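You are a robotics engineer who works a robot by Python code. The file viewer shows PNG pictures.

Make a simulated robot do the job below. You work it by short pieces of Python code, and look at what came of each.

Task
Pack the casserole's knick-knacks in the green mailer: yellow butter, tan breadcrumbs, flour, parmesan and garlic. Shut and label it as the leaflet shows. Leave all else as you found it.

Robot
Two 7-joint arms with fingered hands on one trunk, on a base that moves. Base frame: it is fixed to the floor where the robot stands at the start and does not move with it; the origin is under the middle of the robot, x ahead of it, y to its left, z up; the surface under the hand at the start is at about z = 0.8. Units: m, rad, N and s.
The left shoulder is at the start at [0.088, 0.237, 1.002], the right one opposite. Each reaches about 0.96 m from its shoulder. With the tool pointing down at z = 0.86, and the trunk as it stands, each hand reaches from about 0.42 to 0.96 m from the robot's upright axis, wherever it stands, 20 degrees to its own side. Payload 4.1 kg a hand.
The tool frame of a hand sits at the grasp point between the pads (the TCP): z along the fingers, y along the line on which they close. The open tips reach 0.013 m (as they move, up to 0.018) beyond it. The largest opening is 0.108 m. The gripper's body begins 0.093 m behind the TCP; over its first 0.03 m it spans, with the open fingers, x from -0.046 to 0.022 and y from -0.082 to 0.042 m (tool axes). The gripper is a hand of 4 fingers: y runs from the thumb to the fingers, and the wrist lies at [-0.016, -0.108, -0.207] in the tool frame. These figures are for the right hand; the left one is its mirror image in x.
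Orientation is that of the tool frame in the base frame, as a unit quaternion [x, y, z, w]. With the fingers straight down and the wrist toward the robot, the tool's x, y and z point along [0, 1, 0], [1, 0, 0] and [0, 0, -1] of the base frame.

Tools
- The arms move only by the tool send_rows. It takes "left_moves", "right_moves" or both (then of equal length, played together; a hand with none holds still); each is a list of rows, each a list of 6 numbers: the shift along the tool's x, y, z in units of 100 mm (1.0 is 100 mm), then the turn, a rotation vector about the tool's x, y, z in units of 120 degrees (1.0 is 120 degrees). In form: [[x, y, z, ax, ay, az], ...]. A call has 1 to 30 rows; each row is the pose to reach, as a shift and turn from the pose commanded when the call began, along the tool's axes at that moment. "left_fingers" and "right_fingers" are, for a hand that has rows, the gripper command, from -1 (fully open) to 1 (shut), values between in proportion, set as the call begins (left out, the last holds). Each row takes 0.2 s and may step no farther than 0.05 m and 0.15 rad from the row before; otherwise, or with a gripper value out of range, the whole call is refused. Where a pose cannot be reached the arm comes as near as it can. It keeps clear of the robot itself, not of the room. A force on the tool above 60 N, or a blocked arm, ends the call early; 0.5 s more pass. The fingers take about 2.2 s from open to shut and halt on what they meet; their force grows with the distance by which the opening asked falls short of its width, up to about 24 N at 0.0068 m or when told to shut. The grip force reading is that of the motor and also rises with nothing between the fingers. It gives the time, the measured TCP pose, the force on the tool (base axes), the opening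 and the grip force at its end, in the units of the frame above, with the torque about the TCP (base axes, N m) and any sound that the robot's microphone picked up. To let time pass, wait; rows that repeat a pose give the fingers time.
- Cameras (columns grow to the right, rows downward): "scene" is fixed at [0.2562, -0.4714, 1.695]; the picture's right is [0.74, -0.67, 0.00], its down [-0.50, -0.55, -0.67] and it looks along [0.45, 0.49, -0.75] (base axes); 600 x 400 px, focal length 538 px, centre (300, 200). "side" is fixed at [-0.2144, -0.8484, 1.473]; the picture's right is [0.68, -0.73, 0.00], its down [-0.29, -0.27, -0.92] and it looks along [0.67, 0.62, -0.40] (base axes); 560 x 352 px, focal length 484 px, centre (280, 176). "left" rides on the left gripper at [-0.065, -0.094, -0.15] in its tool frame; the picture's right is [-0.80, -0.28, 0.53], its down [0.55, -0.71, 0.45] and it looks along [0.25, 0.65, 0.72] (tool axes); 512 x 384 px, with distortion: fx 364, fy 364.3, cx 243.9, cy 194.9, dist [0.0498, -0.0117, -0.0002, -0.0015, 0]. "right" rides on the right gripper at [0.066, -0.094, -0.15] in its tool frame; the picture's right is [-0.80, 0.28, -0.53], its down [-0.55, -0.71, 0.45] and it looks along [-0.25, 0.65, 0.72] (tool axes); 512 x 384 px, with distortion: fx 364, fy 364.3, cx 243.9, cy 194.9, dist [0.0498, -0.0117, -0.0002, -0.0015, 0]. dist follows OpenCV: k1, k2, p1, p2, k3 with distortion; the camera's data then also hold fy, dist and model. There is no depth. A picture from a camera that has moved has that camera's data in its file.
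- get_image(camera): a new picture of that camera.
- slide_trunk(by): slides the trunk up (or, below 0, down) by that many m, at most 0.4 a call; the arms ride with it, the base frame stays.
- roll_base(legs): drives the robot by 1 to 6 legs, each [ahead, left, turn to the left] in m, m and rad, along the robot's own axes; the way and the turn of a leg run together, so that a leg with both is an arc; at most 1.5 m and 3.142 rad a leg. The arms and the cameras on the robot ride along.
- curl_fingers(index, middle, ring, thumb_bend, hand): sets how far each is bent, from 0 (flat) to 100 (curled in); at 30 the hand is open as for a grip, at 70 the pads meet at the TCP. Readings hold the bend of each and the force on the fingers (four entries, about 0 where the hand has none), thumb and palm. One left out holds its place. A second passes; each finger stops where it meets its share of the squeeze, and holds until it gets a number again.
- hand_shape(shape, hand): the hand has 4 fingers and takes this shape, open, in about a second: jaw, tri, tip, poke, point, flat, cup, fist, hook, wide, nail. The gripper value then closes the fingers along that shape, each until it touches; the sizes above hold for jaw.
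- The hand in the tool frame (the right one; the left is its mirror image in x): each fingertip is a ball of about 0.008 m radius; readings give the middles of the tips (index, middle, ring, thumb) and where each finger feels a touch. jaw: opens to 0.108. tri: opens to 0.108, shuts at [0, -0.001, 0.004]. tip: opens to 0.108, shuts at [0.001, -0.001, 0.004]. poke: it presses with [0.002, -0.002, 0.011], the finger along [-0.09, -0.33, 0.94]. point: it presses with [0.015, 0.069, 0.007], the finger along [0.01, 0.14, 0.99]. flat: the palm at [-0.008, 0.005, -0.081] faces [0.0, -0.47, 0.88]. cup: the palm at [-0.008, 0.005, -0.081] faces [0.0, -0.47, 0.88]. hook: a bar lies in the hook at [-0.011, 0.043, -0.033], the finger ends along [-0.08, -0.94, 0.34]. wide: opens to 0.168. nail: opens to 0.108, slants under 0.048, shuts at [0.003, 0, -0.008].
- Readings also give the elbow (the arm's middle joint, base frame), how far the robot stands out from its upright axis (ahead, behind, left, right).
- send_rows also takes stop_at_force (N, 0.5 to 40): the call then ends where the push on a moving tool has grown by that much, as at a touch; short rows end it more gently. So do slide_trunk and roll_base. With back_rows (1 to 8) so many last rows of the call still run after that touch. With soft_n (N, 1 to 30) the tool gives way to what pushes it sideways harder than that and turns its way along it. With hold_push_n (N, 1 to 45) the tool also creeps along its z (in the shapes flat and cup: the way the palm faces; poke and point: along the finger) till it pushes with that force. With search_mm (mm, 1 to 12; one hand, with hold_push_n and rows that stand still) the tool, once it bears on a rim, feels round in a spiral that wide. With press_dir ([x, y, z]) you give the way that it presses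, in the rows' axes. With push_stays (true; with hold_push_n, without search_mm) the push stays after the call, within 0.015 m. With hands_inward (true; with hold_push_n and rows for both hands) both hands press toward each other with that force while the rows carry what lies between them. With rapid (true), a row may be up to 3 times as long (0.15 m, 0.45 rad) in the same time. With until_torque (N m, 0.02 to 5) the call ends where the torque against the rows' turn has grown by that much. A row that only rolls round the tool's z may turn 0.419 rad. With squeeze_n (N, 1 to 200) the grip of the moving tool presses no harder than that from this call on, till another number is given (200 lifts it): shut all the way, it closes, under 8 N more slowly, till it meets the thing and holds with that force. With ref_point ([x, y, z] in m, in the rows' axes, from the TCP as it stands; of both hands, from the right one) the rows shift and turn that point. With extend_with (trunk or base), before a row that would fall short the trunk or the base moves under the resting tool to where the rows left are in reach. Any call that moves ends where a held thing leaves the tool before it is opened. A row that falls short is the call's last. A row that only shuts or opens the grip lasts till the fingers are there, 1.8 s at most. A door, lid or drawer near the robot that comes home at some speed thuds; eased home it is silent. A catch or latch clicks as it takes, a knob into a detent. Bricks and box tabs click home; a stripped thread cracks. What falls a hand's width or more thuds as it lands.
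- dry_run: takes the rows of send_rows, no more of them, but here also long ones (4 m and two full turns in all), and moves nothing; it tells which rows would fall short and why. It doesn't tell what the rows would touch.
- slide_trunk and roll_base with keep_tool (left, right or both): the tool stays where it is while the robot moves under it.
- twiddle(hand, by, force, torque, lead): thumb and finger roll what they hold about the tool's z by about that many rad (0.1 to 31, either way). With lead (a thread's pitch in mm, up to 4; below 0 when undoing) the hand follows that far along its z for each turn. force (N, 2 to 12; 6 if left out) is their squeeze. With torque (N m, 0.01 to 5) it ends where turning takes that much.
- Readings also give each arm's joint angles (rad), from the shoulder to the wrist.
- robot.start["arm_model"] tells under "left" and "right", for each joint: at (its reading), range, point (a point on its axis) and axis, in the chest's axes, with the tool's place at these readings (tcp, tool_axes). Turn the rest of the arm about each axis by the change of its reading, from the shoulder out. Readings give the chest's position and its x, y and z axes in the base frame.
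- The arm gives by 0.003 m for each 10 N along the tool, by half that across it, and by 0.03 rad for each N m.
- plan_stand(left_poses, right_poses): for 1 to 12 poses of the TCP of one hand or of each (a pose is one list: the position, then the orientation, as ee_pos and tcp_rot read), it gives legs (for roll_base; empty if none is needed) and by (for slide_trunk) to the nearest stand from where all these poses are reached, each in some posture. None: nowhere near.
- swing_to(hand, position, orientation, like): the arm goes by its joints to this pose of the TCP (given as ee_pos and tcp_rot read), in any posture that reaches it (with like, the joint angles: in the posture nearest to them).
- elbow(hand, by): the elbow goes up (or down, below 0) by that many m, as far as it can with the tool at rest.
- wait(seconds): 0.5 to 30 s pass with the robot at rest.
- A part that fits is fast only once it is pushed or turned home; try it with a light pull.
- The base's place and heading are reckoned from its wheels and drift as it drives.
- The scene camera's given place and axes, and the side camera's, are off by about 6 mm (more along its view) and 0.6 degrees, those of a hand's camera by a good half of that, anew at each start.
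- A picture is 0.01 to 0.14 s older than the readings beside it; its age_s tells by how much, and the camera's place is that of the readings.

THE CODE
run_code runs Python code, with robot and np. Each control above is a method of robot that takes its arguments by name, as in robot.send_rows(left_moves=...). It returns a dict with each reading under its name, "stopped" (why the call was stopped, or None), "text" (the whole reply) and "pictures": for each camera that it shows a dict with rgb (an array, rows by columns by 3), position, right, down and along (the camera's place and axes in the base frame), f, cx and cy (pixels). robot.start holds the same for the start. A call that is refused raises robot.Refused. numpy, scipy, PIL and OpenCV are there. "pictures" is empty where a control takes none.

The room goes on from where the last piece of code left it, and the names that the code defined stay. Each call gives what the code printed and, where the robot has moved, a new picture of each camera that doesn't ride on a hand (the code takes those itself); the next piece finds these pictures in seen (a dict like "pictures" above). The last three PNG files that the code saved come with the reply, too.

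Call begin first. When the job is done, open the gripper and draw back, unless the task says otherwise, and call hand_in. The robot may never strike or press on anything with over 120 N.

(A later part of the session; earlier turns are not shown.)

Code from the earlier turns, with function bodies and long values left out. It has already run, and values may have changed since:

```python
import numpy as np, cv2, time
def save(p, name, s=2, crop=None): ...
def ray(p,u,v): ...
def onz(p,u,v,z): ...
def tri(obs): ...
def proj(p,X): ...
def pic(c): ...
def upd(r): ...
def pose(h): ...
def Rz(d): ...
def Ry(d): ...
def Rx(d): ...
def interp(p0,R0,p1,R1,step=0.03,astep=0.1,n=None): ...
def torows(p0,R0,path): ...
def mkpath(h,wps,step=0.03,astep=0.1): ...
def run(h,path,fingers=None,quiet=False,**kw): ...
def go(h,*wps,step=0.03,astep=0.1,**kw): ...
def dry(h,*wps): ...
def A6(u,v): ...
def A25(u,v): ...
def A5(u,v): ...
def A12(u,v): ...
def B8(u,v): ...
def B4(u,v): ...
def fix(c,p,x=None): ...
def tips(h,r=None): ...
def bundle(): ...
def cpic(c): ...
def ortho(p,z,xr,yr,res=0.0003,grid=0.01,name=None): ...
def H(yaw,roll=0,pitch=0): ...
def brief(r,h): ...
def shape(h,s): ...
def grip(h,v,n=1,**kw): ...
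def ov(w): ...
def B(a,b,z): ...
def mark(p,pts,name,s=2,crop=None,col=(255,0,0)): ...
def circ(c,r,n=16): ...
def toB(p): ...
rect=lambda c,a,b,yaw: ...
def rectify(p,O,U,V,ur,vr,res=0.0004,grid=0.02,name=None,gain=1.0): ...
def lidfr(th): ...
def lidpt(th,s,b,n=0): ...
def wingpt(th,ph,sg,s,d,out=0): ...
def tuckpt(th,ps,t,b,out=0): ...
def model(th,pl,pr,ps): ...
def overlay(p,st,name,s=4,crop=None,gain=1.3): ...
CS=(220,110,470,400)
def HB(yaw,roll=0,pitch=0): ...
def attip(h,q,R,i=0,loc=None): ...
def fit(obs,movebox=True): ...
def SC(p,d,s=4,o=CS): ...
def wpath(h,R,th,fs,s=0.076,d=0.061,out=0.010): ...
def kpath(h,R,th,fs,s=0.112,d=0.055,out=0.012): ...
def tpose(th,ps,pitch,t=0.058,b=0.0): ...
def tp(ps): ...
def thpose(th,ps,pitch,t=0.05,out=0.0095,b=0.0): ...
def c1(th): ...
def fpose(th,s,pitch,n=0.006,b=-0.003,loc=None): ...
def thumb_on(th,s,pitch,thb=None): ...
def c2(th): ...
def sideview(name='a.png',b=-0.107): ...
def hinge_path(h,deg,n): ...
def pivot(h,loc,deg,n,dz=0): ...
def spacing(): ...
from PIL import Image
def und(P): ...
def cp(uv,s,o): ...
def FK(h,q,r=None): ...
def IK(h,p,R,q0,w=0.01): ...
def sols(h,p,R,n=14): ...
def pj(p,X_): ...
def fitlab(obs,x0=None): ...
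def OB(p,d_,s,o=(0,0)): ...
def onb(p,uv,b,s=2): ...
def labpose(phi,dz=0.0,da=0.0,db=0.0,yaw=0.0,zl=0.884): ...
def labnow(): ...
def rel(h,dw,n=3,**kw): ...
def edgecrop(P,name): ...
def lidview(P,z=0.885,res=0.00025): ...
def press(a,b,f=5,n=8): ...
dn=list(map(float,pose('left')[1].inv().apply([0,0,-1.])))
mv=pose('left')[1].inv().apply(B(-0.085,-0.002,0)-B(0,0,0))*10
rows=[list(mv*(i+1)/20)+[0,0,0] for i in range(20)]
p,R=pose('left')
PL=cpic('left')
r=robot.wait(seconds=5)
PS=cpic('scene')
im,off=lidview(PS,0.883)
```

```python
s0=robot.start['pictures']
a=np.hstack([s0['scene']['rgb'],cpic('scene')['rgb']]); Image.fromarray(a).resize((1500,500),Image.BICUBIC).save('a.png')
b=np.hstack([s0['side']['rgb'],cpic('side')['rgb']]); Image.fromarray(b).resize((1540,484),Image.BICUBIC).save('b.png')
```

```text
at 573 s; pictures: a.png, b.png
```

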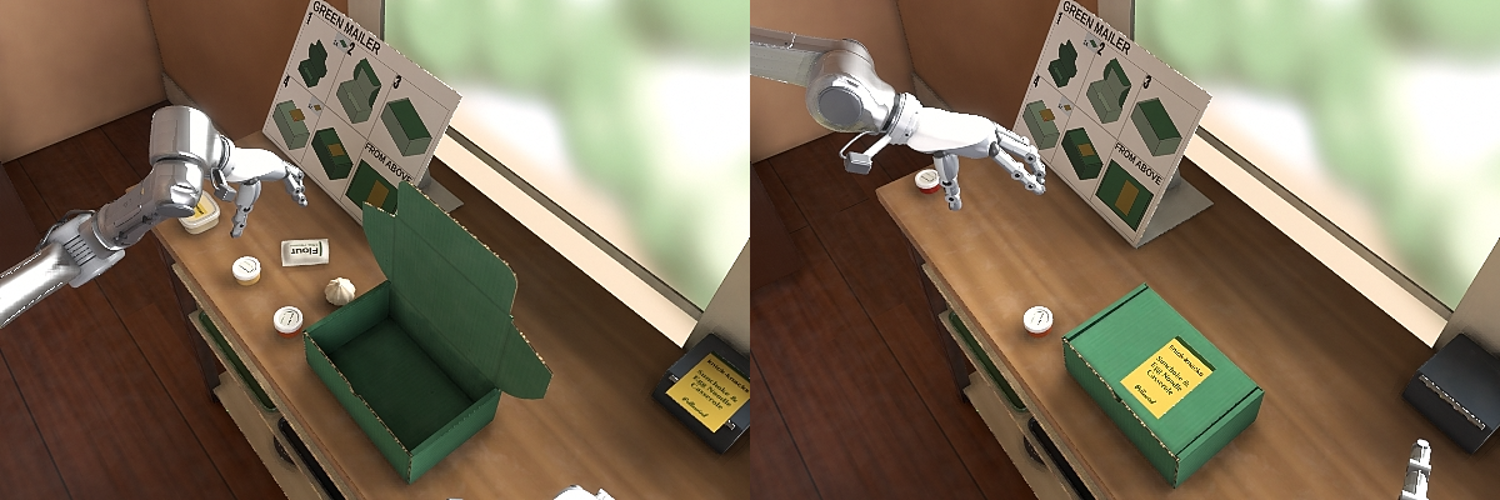

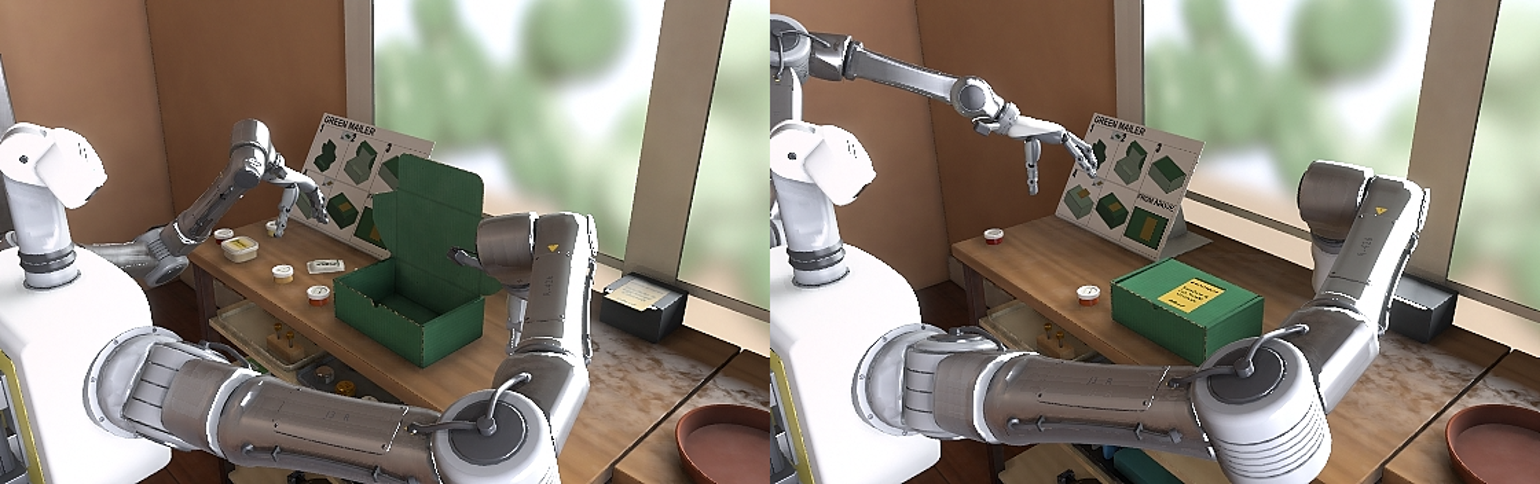

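Request:
hand_in()

```text
Handed in.
```

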